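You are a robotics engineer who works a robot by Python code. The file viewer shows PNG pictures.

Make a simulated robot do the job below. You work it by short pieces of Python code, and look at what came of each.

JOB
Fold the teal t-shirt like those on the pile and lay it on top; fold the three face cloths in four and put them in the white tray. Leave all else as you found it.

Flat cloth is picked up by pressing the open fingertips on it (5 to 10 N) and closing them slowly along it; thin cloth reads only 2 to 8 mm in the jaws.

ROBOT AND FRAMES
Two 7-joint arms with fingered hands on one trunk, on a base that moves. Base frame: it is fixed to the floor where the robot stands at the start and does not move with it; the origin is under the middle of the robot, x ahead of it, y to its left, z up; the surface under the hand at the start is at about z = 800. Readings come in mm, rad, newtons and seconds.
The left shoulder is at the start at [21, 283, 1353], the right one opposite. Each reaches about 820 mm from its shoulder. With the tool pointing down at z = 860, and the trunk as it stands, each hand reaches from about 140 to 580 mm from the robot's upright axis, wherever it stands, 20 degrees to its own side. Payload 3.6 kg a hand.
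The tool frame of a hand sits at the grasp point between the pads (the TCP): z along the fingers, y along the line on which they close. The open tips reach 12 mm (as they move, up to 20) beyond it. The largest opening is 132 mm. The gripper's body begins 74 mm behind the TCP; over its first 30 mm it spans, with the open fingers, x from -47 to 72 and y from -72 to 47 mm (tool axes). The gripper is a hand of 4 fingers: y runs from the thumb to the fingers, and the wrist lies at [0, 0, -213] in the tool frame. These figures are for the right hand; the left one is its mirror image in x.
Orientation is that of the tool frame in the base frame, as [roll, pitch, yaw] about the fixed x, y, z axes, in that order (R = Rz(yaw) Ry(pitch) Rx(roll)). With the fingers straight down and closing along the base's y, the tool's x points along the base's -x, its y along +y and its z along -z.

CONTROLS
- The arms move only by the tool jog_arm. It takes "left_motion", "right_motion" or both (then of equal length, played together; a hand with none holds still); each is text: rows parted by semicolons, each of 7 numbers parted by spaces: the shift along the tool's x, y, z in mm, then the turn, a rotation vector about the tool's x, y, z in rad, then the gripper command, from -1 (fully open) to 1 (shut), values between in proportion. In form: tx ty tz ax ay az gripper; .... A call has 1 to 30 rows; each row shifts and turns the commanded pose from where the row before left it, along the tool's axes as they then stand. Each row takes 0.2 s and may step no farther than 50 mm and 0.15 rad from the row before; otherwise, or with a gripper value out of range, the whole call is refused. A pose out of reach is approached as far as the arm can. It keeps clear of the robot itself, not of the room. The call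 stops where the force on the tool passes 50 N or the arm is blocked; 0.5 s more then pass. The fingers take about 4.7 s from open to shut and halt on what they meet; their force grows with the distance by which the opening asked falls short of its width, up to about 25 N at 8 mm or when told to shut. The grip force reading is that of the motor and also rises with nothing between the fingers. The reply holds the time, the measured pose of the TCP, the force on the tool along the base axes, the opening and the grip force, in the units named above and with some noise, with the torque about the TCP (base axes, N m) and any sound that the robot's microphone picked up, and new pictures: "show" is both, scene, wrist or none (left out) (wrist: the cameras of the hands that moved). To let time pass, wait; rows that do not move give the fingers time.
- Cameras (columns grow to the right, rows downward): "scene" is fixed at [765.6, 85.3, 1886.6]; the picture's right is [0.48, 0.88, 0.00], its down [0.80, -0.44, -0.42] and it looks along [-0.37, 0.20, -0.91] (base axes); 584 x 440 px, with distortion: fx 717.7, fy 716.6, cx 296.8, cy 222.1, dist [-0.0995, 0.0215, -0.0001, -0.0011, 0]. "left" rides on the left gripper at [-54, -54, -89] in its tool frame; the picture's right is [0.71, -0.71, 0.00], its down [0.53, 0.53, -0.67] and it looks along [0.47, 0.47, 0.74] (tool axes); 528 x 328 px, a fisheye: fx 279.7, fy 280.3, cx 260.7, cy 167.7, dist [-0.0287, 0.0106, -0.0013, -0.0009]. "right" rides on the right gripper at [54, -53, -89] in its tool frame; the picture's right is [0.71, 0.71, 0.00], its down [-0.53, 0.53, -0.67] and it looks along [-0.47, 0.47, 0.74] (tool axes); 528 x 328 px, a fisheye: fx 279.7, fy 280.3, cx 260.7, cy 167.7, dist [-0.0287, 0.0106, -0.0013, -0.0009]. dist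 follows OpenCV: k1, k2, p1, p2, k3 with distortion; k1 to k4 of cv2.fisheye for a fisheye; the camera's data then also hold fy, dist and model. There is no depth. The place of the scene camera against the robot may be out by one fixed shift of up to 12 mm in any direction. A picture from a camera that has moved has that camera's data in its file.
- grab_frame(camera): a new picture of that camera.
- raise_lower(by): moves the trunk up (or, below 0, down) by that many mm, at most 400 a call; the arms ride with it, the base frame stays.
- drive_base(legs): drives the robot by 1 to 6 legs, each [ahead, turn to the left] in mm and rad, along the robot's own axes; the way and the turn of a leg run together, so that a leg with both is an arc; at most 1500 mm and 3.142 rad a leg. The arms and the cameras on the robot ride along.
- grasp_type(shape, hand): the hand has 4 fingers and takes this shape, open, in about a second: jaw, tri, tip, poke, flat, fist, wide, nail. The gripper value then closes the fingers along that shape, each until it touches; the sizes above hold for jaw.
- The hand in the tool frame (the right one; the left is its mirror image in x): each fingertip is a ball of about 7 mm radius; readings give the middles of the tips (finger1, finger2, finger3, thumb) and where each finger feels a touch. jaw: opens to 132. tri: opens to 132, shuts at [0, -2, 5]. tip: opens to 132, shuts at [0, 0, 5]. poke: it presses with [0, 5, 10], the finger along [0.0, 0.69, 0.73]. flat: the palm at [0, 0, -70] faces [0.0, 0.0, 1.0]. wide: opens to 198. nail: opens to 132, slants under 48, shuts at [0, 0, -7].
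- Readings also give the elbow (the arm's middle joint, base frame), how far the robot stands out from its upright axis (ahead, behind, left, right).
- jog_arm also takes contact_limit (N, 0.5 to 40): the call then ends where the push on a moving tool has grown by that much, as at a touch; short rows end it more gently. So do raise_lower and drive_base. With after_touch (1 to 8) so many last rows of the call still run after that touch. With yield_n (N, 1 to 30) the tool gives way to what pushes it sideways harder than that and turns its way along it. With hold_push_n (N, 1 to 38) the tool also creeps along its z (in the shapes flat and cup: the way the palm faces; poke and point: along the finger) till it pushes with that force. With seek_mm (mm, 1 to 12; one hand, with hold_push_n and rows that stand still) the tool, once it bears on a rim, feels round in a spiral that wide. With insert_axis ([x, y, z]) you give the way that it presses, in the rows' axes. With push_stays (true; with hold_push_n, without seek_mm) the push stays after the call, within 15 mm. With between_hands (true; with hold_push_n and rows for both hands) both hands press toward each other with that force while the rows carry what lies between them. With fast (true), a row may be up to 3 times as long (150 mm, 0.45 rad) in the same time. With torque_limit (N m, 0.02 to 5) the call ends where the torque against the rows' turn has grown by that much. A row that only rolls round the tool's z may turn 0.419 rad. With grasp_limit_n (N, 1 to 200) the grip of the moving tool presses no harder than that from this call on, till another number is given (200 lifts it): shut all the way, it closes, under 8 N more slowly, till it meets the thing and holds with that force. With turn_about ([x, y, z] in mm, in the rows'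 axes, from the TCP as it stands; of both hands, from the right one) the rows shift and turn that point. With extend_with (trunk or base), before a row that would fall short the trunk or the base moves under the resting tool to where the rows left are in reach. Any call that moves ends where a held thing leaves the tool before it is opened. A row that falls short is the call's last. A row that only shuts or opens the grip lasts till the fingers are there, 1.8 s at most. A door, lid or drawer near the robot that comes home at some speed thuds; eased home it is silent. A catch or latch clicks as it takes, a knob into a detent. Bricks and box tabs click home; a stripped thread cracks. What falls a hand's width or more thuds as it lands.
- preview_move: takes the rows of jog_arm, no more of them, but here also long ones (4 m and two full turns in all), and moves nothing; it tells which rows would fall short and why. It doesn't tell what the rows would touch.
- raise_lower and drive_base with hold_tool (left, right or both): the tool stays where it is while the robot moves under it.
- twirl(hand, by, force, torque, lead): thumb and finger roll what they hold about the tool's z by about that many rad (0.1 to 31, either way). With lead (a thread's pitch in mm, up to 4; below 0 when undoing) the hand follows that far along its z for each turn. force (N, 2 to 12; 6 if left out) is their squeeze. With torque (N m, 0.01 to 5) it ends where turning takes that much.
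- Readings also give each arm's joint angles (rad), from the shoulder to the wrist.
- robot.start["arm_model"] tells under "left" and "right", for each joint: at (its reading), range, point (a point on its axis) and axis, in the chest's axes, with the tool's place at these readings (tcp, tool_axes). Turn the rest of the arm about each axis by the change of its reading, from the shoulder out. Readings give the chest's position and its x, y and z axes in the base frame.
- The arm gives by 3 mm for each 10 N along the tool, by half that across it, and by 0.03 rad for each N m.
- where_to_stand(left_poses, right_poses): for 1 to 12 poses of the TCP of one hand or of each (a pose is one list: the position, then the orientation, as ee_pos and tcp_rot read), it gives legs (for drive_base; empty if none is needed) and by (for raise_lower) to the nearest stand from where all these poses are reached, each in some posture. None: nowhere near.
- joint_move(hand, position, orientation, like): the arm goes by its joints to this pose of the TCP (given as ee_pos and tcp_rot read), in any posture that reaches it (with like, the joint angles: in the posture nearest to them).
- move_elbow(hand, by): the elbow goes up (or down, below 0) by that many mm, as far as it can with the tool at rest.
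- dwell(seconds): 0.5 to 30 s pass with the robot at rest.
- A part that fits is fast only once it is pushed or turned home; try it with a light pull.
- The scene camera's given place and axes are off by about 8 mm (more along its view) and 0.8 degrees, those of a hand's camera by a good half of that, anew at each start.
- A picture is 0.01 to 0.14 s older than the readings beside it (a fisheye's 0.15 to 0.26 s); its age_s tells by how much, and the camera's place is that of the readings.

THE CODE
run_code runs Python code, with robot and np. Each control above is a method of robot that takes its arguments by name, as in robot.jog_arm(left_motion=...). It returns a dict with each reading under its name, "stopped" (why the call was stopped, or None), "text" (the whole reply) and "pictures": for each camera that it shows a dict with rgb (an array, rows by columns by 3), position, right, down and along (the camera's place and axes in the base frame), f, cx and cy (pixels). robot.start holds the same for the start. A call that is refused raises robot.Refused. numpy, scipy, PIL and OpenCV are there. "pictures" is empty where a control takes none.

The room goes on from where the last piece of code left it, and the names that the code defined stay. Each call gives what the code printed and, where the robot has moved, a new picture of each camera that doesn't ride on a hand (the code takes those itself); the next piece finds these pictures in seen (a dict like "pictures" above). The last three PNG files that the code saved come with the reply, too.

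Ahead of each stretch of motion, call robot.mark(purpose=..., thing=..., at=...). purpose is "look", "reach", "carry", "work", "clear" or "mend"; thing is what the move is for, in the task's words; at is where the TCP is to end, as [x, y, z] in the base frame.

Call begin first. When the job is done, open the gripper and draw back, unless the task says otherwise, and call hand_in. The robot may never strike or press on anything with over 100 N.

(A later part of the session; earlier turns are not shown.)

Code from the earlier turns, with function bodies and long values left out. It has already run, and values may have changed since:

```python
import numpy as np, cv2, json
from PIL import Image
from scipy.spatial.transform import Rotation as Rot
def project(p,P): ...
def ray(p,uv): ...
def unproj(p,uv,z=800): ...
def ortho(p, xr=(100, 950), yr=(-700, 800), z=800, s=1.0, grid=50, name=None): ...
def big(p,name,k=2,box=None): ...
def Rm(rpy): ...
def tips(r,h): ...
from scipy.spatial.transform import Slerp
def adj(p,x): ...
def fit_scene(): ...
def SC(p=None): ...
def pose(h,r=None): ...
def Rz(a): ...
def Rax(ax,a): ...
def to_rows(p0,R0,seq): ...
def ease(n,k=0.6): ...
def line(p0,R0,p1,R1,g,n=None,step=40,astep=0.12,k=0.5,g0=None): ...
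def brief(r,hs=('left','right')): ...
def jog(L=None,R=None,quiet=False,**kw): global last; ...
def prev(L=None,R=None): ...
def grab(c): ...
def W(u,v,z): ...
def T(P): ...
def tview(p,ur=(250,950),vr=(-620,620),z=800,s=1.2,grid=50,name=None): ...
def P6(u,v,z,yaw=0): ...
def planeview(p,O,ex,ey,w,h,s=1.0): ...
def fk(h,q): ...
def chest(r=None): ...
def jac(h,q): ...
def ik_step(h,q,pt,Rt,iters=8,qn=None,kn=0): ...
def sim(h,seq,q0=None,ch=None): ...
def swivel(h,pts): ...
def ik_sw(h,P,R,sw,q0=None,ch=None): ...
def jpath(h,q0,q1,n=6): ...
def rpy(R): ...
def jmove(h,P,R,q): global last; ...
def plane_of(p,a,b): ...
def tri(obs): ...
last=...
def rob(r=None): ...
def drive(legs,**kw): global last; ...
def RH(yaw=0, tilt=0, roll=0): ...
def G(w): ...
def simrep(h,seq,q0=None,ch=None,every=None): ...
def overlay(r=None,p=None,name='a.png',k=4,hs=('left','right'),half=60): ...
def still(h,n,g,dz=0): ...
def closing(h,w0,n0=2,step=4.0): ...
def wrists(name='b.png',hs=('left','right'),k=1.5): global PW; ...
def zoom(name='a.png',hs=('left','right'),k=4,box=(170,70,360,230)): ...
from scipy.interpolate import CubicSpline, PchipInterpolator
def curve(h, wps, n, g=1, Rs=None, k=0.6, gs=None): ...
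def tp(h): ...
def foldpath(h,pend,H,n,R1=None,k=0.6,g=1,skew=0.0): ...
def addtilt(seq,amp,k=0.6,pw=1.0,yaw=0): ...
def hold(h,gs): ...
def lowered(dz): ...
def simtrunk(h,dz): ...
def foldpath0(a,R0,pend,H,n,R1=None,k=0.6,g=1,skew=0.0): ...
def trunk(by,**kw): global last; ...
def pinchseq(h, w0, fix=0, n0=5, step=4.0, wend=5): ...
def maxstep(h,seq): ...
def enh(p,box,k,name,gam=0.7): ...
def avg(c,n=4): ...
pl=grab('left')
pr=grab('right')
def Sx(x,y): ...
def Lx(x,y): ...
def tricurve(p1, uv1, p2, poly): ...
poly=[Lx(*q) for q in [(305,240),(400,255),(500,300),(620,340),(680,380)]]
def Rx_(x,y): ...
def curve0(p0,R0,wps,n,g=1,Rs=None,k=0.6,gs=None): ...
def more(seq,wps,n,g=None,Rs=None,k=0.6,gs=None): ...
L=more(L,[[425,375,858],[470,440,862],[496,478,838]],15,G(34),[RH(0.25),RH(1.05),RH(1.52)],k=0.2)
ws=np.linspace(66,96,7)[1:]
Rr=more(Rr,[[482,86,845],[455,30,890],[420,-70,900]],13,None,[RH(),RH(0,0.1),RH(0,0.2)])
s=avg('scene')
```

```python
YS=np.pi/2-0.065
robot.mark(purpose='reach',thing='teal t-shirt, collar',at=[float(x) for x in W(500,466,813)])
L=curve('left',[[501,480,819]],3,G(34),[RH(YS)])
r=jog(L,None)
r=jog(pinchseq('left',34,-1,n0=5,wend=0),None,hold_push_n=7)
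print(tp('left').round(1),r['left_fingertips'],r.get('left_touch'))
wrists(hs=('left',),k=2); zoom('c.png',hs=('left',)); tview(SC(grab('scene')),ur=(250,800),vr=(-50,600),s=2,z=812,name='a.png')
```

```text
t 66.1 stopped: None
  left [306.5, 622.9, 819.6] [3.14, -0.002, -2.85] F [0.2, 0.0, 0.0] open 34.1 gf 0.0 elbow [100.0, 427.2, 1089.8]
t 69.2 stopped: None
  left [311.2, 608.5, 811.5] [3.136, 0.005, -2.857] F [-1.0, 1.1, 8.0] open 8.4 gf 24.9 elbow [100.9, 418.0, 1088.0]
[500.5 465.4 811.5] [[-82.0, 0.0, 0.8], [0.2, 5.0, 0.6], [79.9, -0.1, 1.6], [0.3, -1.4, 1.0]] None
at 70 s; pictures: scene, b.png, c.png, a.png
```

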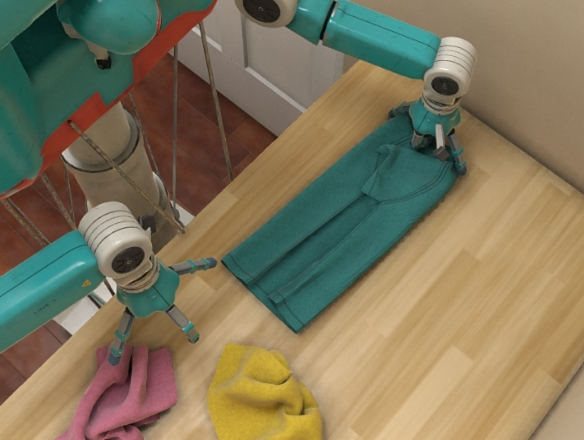

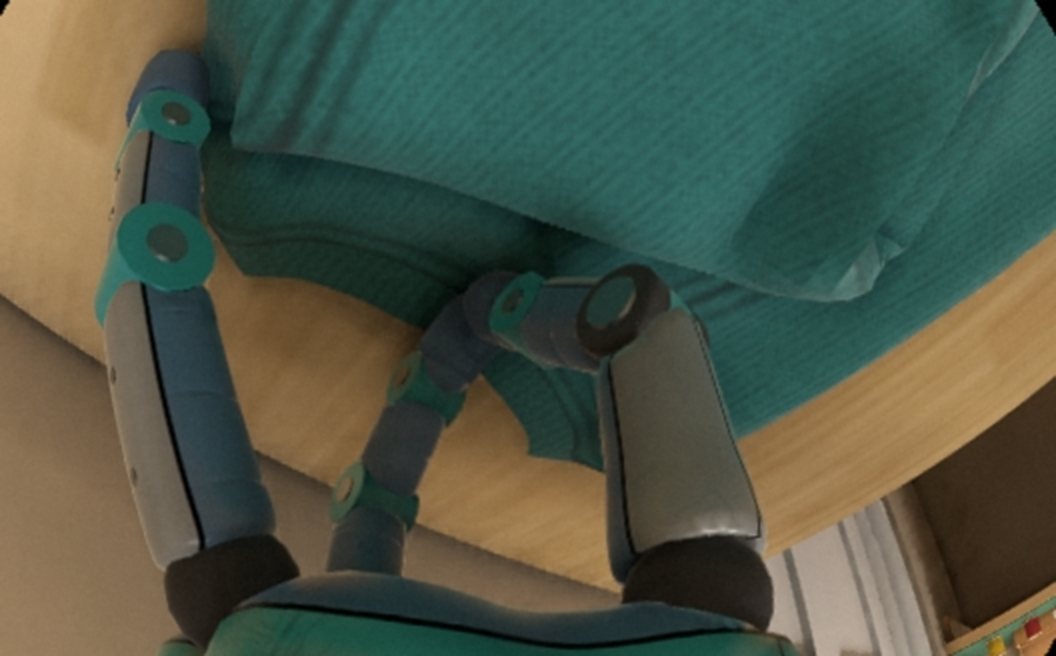

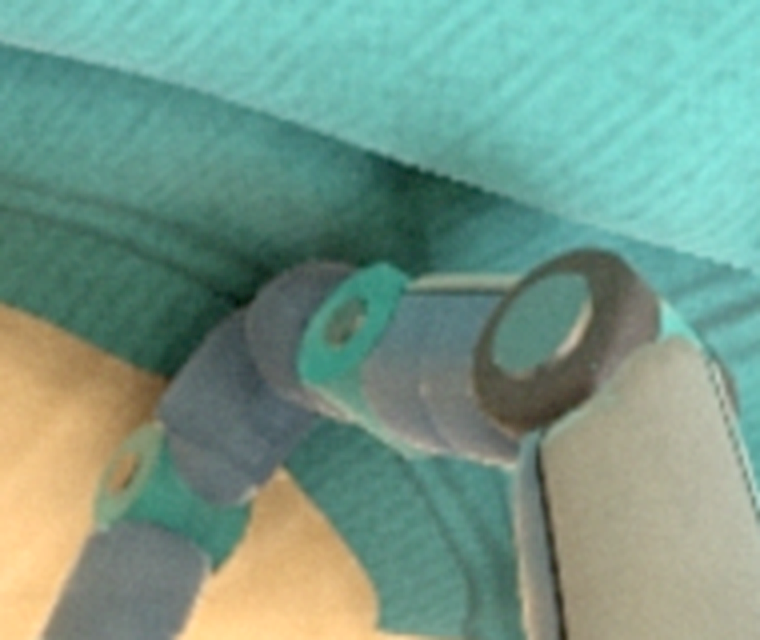

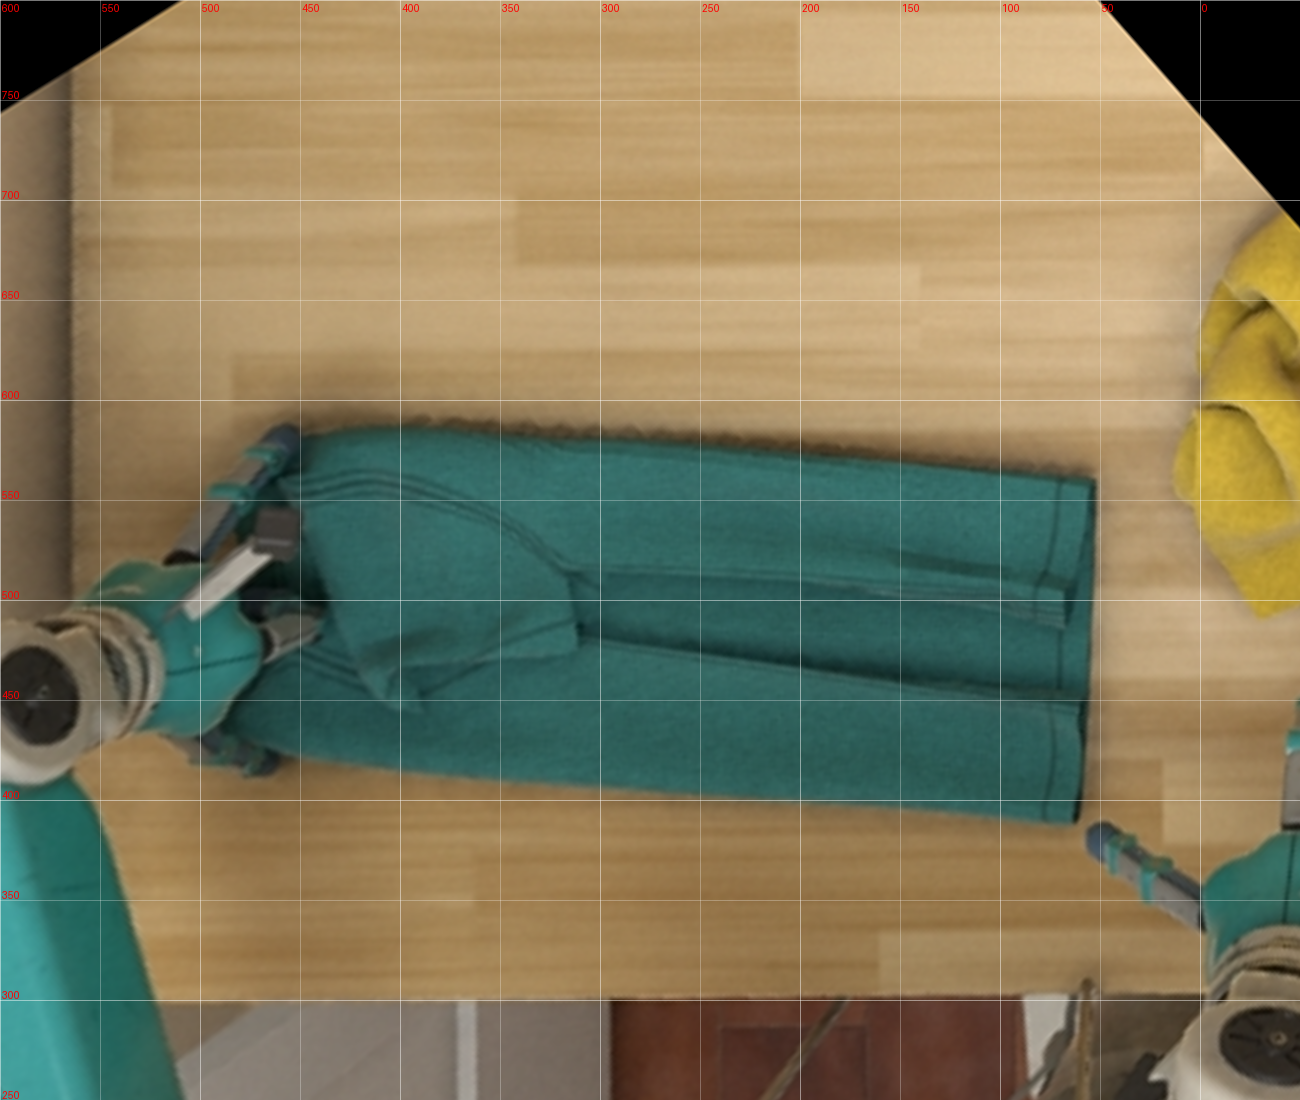

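```python
def cmdpose(h):
    p,R=pose(h); F=np.array(last[h+'_wrist_force'])
    if F[2]>2.5: p=p-np.array([F[0]*0.15,F[1]*0.15,F[2]*0.4])
    return p,R
def jog(L=None,R=None,quiet=False,rel=False,**kw):
    global last
    a={}; f=pose if rel else cmdpose
    if L: a['left_motion']=to_rows(*f('left'),L)
    if R: a['right_motion']=to_rows(*f('right'),R)
    r=robot.jog_arm(**a,**kw); last=r
    if not quiet:
        print('t',r['time_s'],'stopped:',r['stopped'])
        for h,s in (('left',L),('right',R)):
            if s: print(' ',h,tp(h).round(1),'F',T(r[h+'_wrist_force']).round(1),'open',r[h+'_opening'],'gf',r[h+'_grasp_force'],'elbow',T(r[h+'_elbow']).round(0))
    return r
robot.mark(purpose='work',thing='teal t-shirt: fold the top half down',at=[float(x) for x in W(476,72,835)])
L=curve('left',[[500,463,835],[499,455,858]],4,1)
Rr=curve('right',[[405,-130,903]],4,G(95))
r=jog(L,Rr); print(r['left_fingertips'])
wrists(hs=('left',),k=2); zoom('c.png',hs=('left',))
```

```text
t 70.4 stopped: stopped in row 3 (left hand): the held thing left the tool; the commanded pose is now the measured one
  left [498.5 460.3 843.2] F [ 0.3 -0.1 -0.3] open 0.0 gf 5.3 elbow [ 231.  352. 1087.]
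  right [ 410.2 -110.4  903.3] F [-0.6  0.2  0.1] open 95.9 gf 0.0 elbow [ 293. -390. 1134.]
[[-94.5, 0.1, -7.6], [-0.4, 7.1, 5.7], [94.0, -0.2, -7.4], [0.3, -6.3, 4.6]]
at 70 s; pictures: scene, b.png, c.png
```

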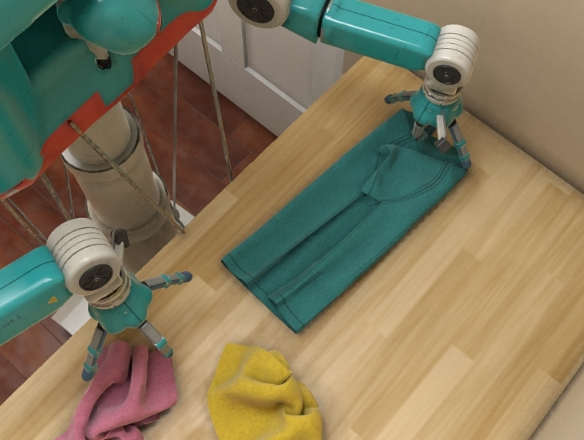

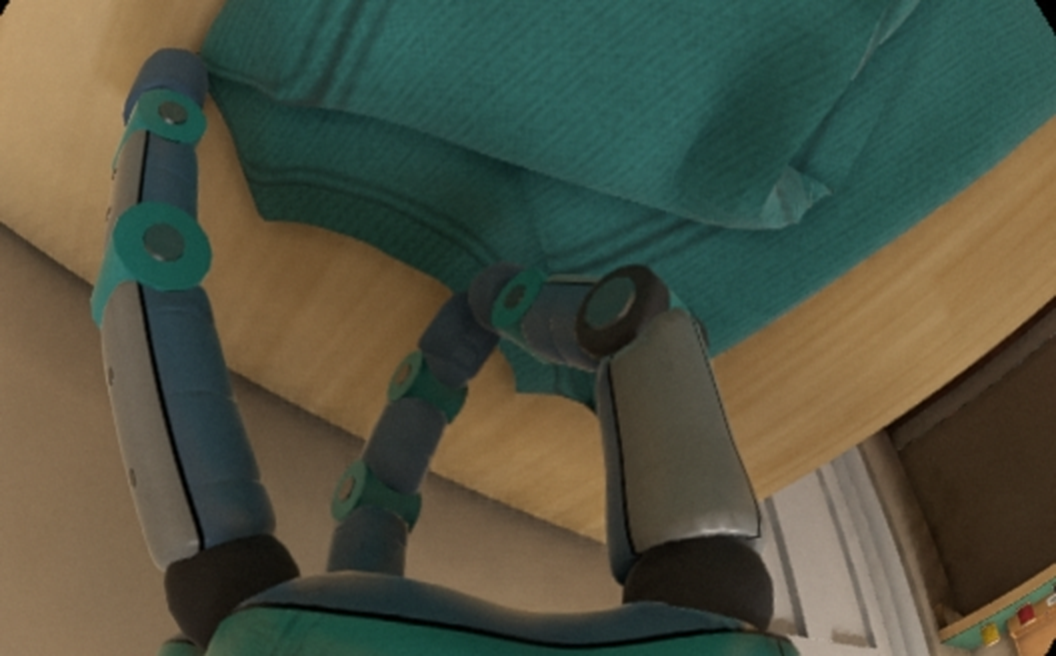

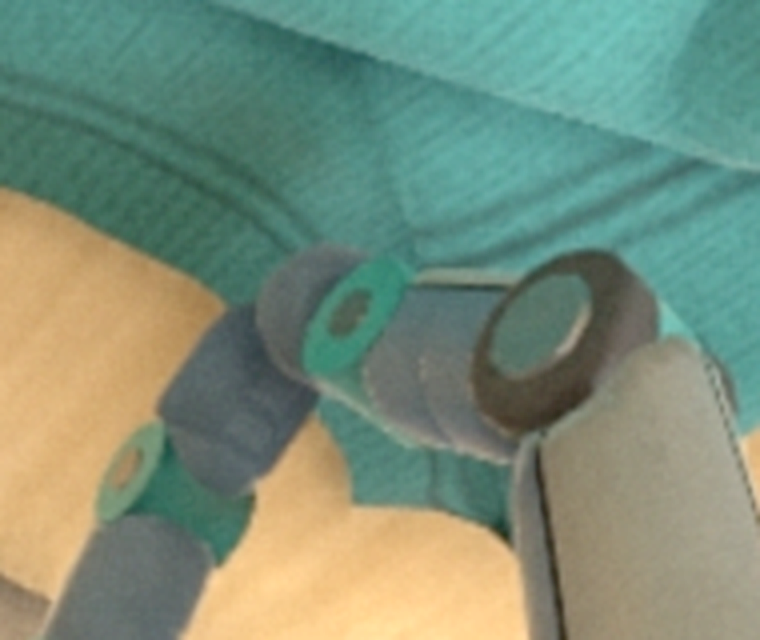

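```python
robot.mark(purpose='mend',thing='teal t-shirt, collar: pinch again',at=[float(x) for x in W(500,456,812)])
L=curve('left',[[501,474,836],[501,476,818]],9,G(48),[RH(YS,-0.04)]*2)
Rr=curve('right',[[385,-195,905]],9,G(95))
simrep('right',Rr)
r=jog(L,Rr)
wrists('a.png',hs=('left',),k=2)
r=jog(pinchseq('left',48,-1,n0=6,step=3.5,wend=0),None,hold_push_n=10,rel=True)
print(r['left_fingertips'],r.get('left_touch'))
wrists(hs=('left',),k=2); zoom('c.png',hs=('left',))
```

```text
right n 9 maxerr 0.0 elbow v -463.0 -394.0 z min 1136.0 end elbow [ 257. -463. 1184.] margins [1.23 1.06 1.42 0.27 2.61 0.47 1.67]
t 72.6 stopped: None
  left [501.3 475.8 818.2] F [0.  0.  0.1] open 48.4 gf 0.1 elbow [ 242.  367. 1091.]
  right [ 384.5 -194.4  904.5] F [-0.1  0.1 -0.1] open 95.9 gf 0.1 elbow [ 254. -461. 1183.]
t 76.9 stopped: None
  left [500.8 453.1 811. ] F [-1.2  1.5 10.7] open 9.9 gf 25.0 elbow [ 239.  353. 1089.]
[[-83.1, -0.2, 0.3], [0.4, 5.3, 1.2], [81.3, 0.0, 2.5], [-0.1, -2.9, 0.0]] None
at 77 s; pictures: scene, a.png, b.png, c.png
```

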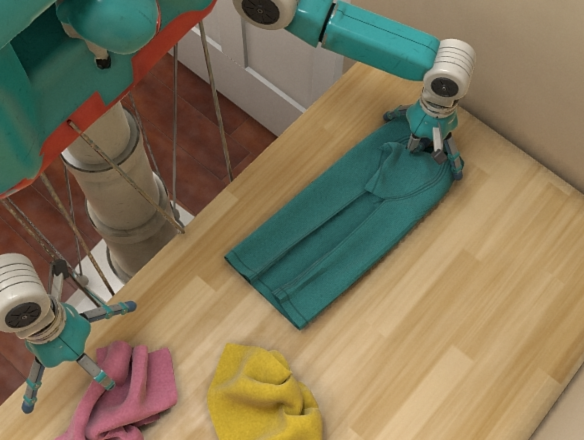

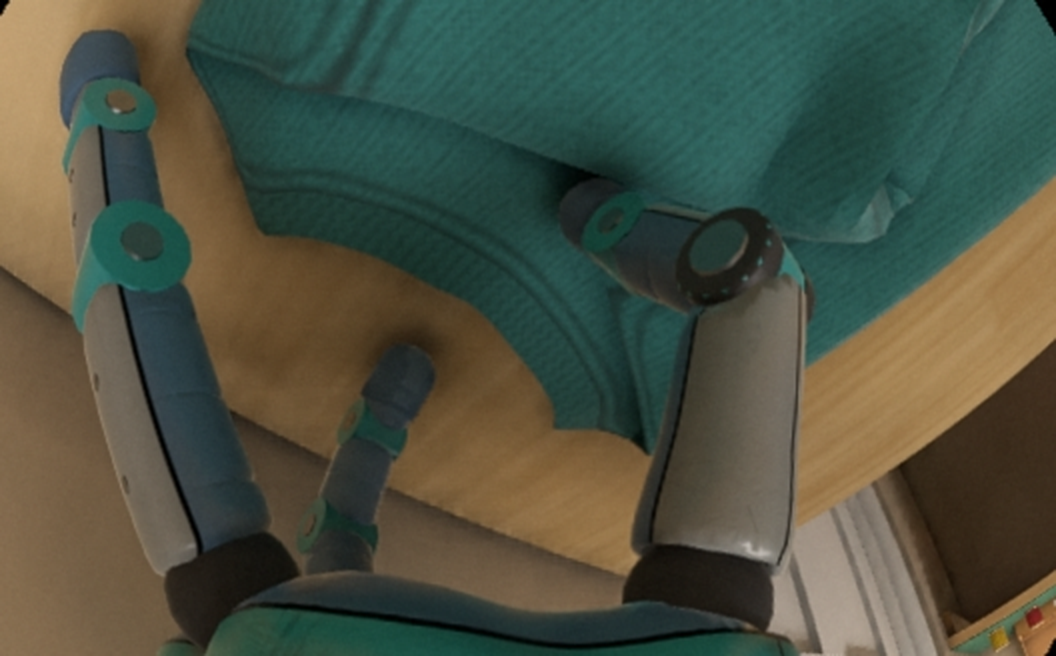

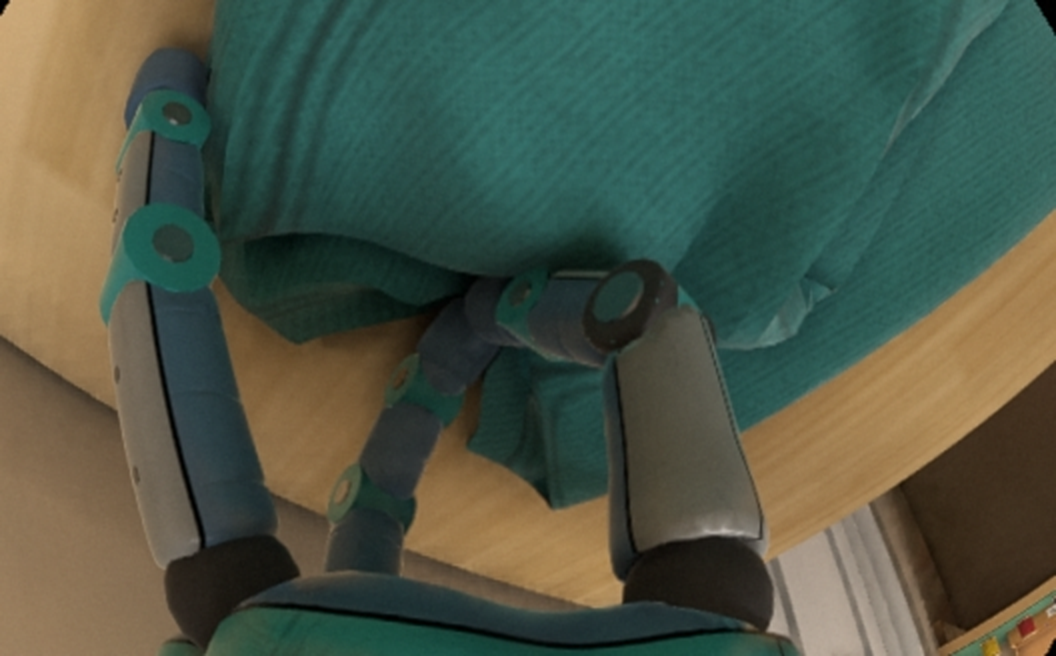

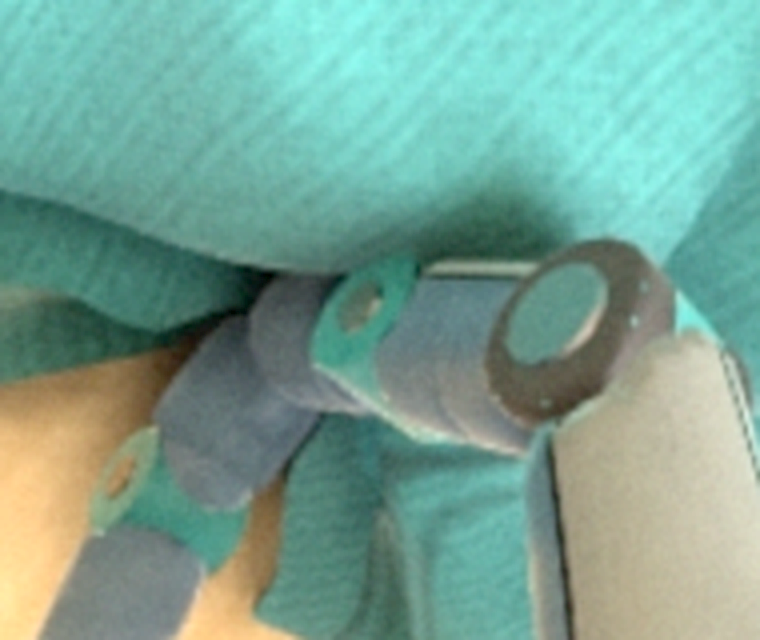

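```python
robot.mark(purpose='work',thing='teal t-shirt: fold the top half down',at=[float(x) for x in W(476,85,835)])
L=curve('left',[[500,452,828],[499,446,852]],5,1)
r=jog(L,None); print(r['left_fingertips'])
wrists(hs=('left',),k=2); zoom('c.png',hs=('left',))
```

```text
t 78.2 stopped: stopped in row 5 (left hand): the held thing left the tool; the commanded pose is now the measured one
  left [497.9 446.7 847.6] F [-0.2 -0.2 -0.3] open 2.0 gf 0.0 elbow [ 230.  346. 1086.]
[[-91.4, -0.1, -4.8], [0.1, 6.8, 4.9], [90.7, -0.2, -5.1], [-0.2, -5.2, 4.0]]
at 78 s; pictures: scene, b.png, c.png
```

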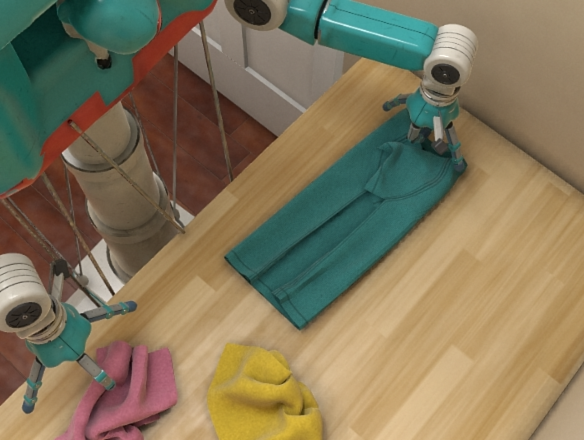

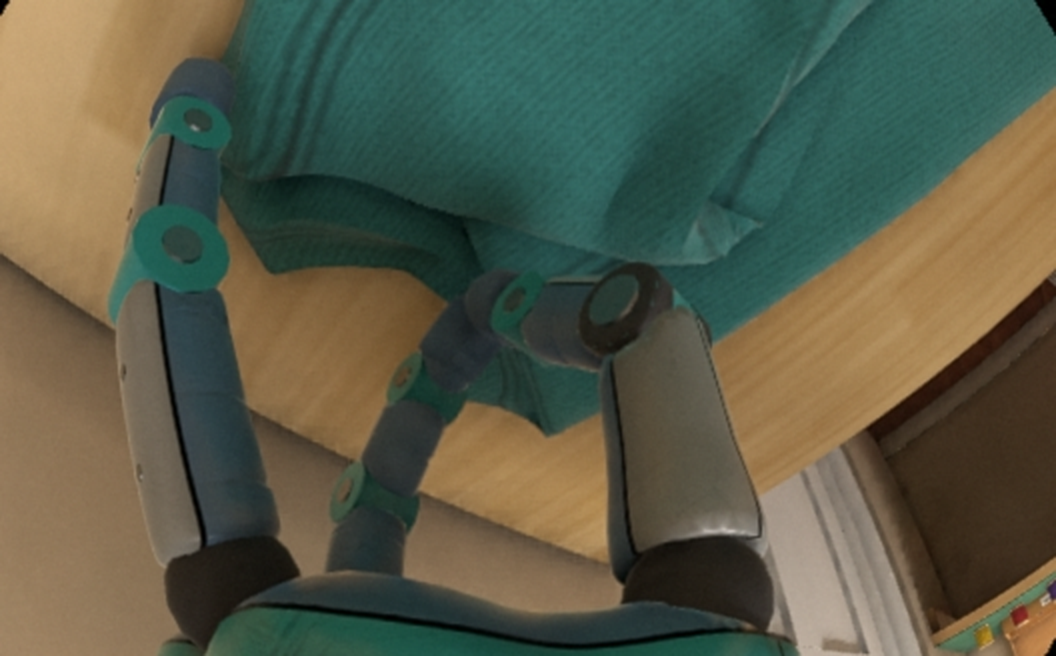

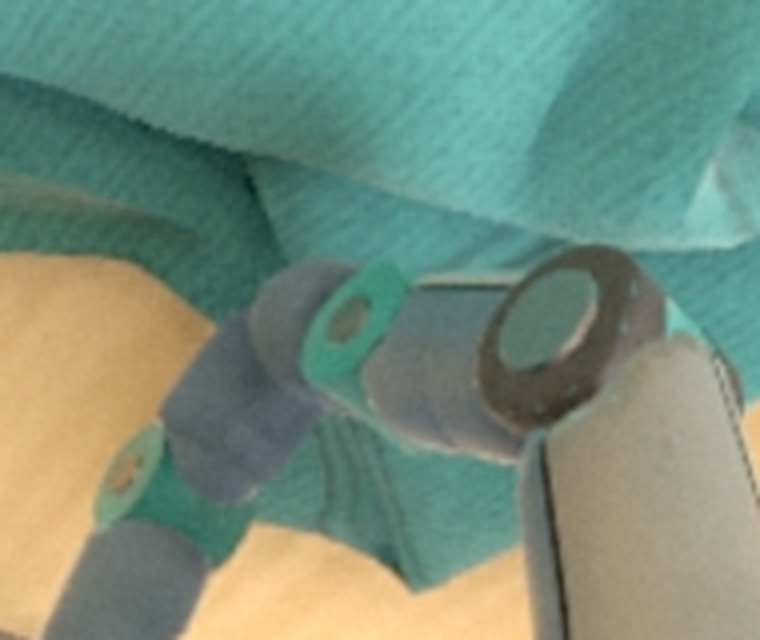

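```python
pl=avg('left'); 
a=tview(pl,ur=(390,620),vr=(330,570),s=3.5,z=802,grid=20,name='a.png')
Image.fromarray((255*(np.array(Image.open('a.png'))/200.).clip(0,1)**0.7).astype(np.uint8)).save('a.png')
s=avg('scene'); enh(s,(340,90,490,230),7,'b.png'); tview(s,ur=(300,700),vr=(0,600),s=2.2,z=803,name='c.png')
```

```text
at 78 s; pictures: a.png, b.png, c.png
```

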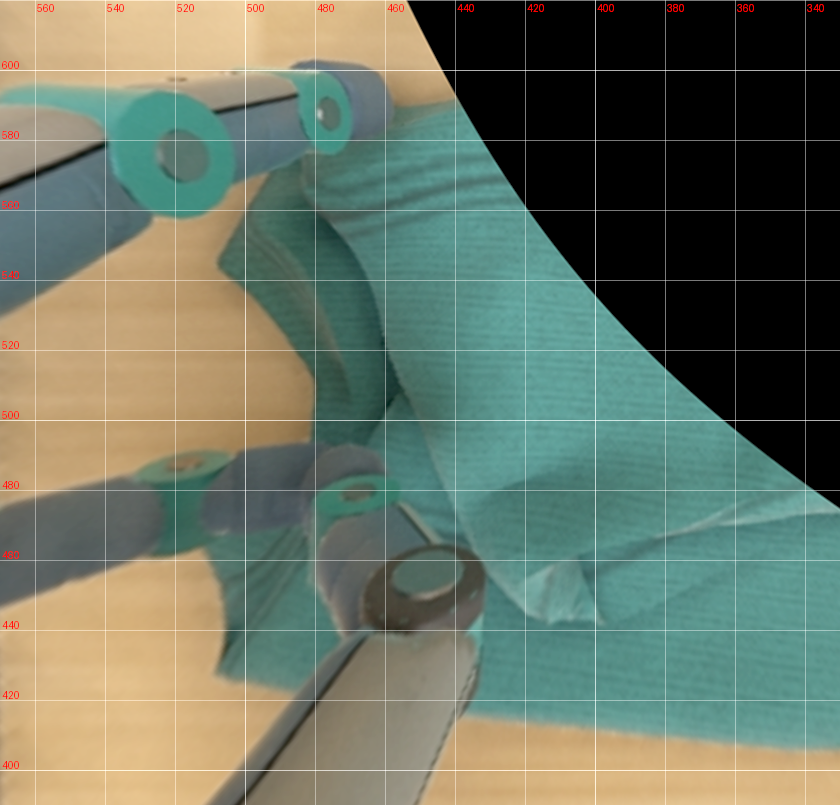

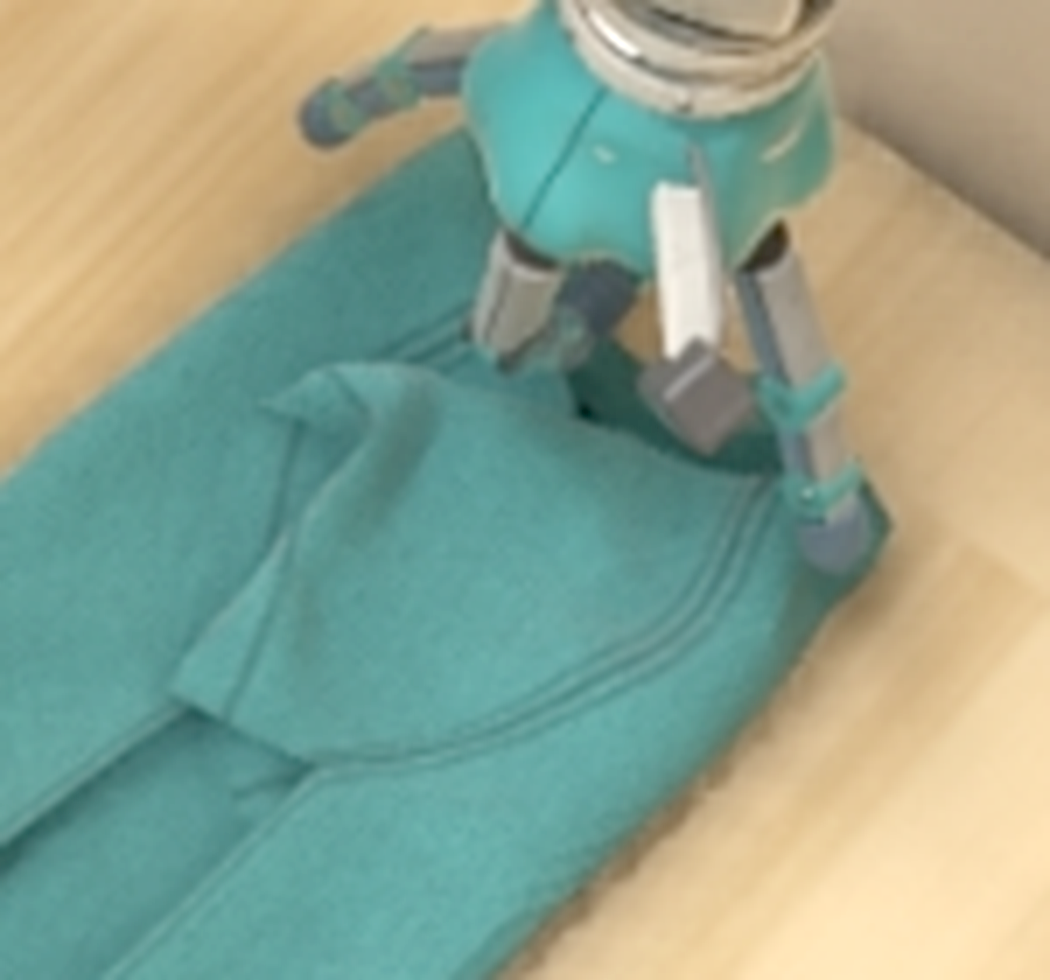

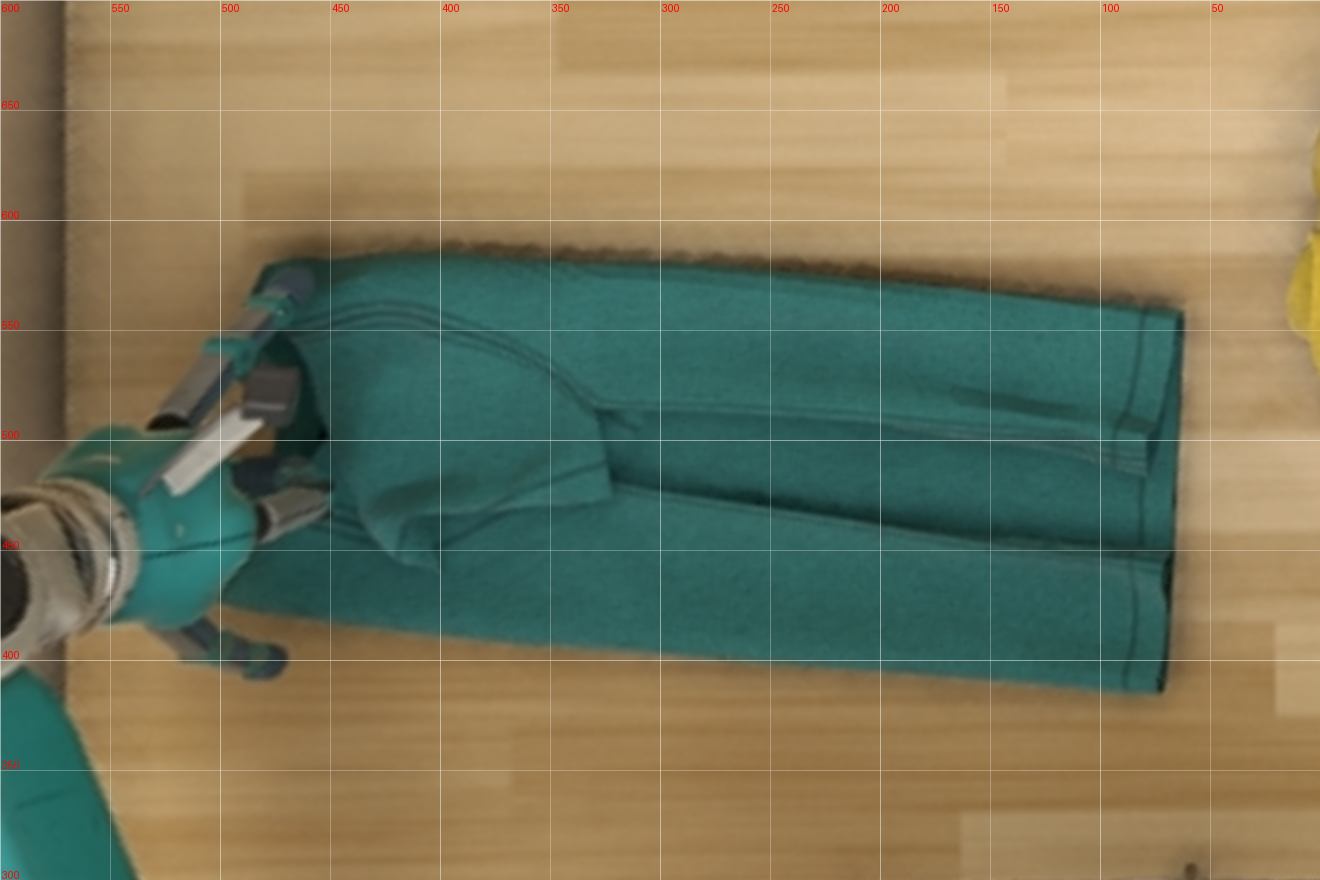

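```python
robot.mark(purpose='reach',thing='teal t-shirt, hem',at=[float(x) for x in W(470,90,813)])
L=curve('left',[[497,425,872],[480,200,872],[470,82,845],[470,76,820]],18,G(42),[RH(YS)]*4)
print(maxstep('left',L)); simrep('left',L)
r=jog(L,None)
wrists('a.png',hs=('left',),k=2); s=avg('scene'); tview(s,ur=(300,700),vr=(0,600),s=2.2,z=803,name='c.png')
```

```text
(np.float64(32.5), np.float64(0.017))
left n 18 maxerr 5.3 elbow v 206.0 340.0 z min 1085.0 end elbow [ 224.  207. 1111.] margins [1.11 0.02 2.17 0.86 2.47 0.34 1.04]
t 83.2 stopped: None
  left [470.1  76.4 819.9] F [ 0.3  0.1 -0.1] open 42.7 gf 0.1 elbow [ 272.  276. 1103.]
at 83 s; pictures: scene, a.png, c.png
```

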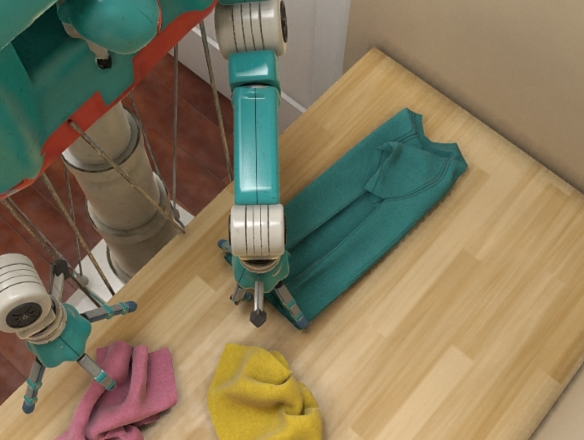

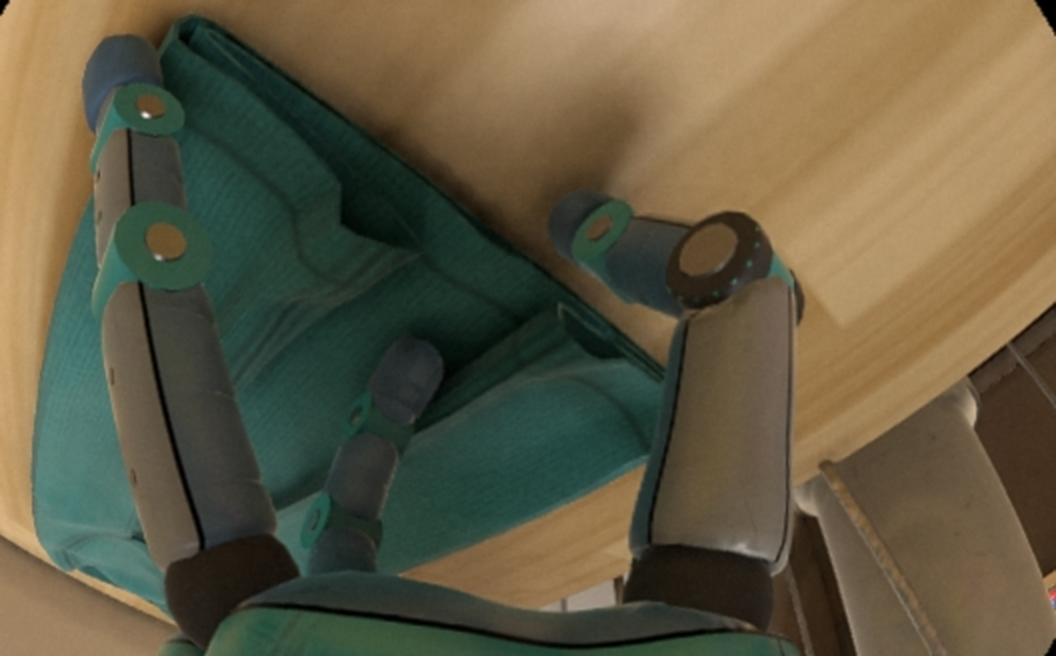

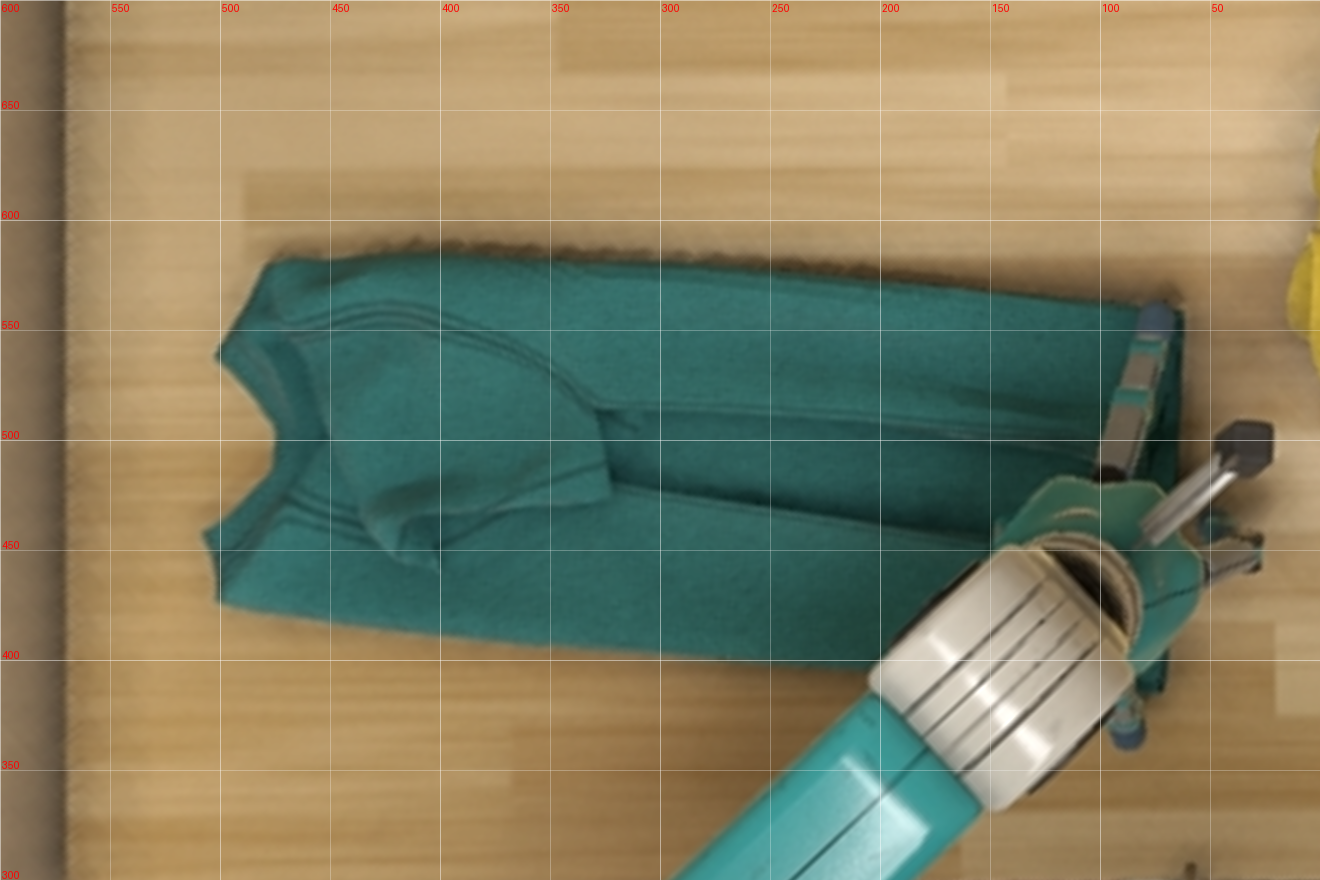

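```python
r=jog(pinchseq('left',42,+1,n0=5,step=4,wend=0),None,hold_push_n=7,rel=True)
print(r['left_fingertips'],r.get('left_touch'))
wrists(hs=('left',),k=2); zoom('c.png',hs=('left',))
```

```text
t 86.6 stopped: None
  left [471.8  94.  812.4] F [ 0.5 -2.1  7.6] open 13.4 gf 24.6 elbow [ 271.  292. 1099.]
[[-84.3, -0.2, -1.7], [0.4, 5.4, 0.9], [84.4, 0.1, 0.2], [0.3, -8.3, 2.3]] None
at 87 s; pictures: scene, b.png, c.png
```

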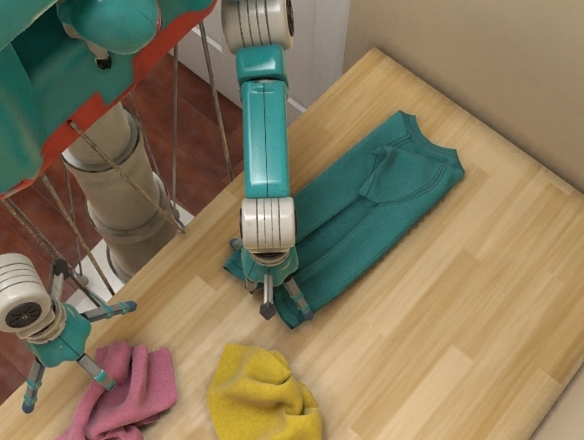

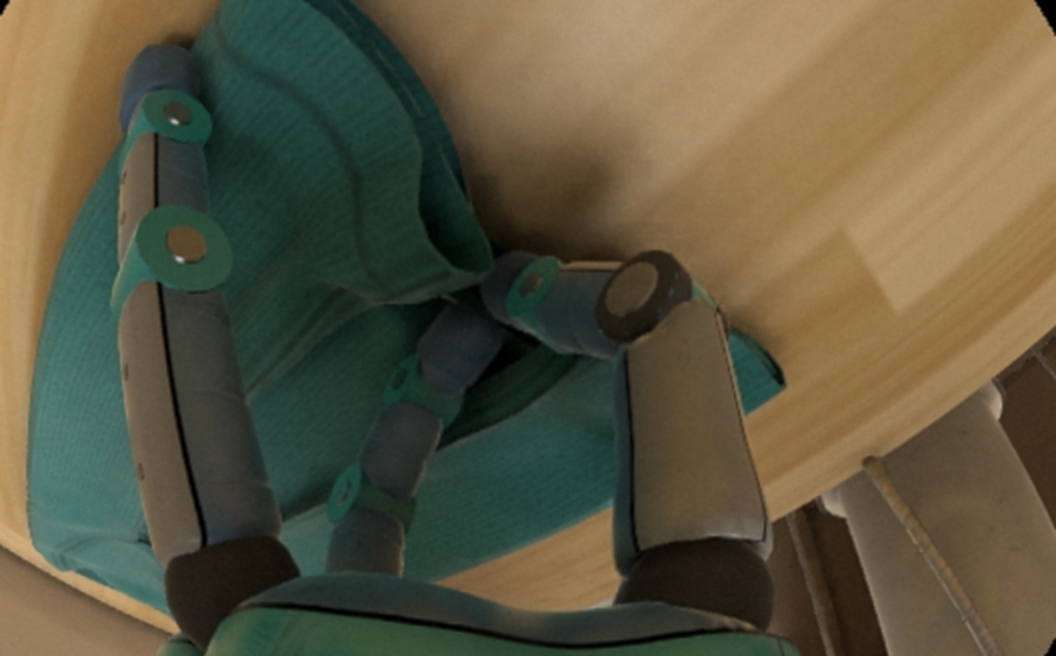

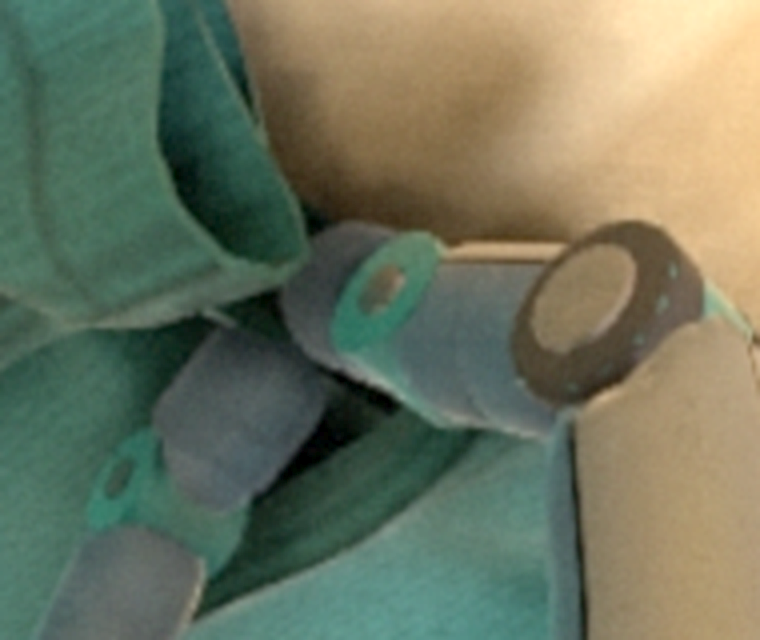

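```python
full=foldpath('left',[495,458,848],150,26,RH(YS,-0.05),skew=0.2)
print(maxstep('left',full)); simrep('left',full)
robot.mark(purpose='work',thing='teal t-shirt: fold the hem up to the collar',at=[float(x) for x in full[-1][0]])
print(T(full[16][0]))
r=jog(full[:17],None)
wrists(hs=('left',),k=2); s=avg('scene'); enh(s,(200,60,490,340),4,'a.png')
```

```text
(np.float64(29.5), np.float64(0.004))
left n 26 maxerr 0.0 elbow v 293.0 498.0 z min 1094.0 end elbow [ 215.  491. 1128.] margins [1.25 0.34 1.75 0.57 2.23 0.1  0.7 ]
[490.24600453 383.42527147 942.53767467]
t 90.6 stopped: None
  left [490.2 384.9 943.7] F [ 0.1 -0.3  0.1] open 13.2 gf 25.0 elbow [ 218.  484. 1123.]
at 94 s; pictures: scene, b.png, a.png
```

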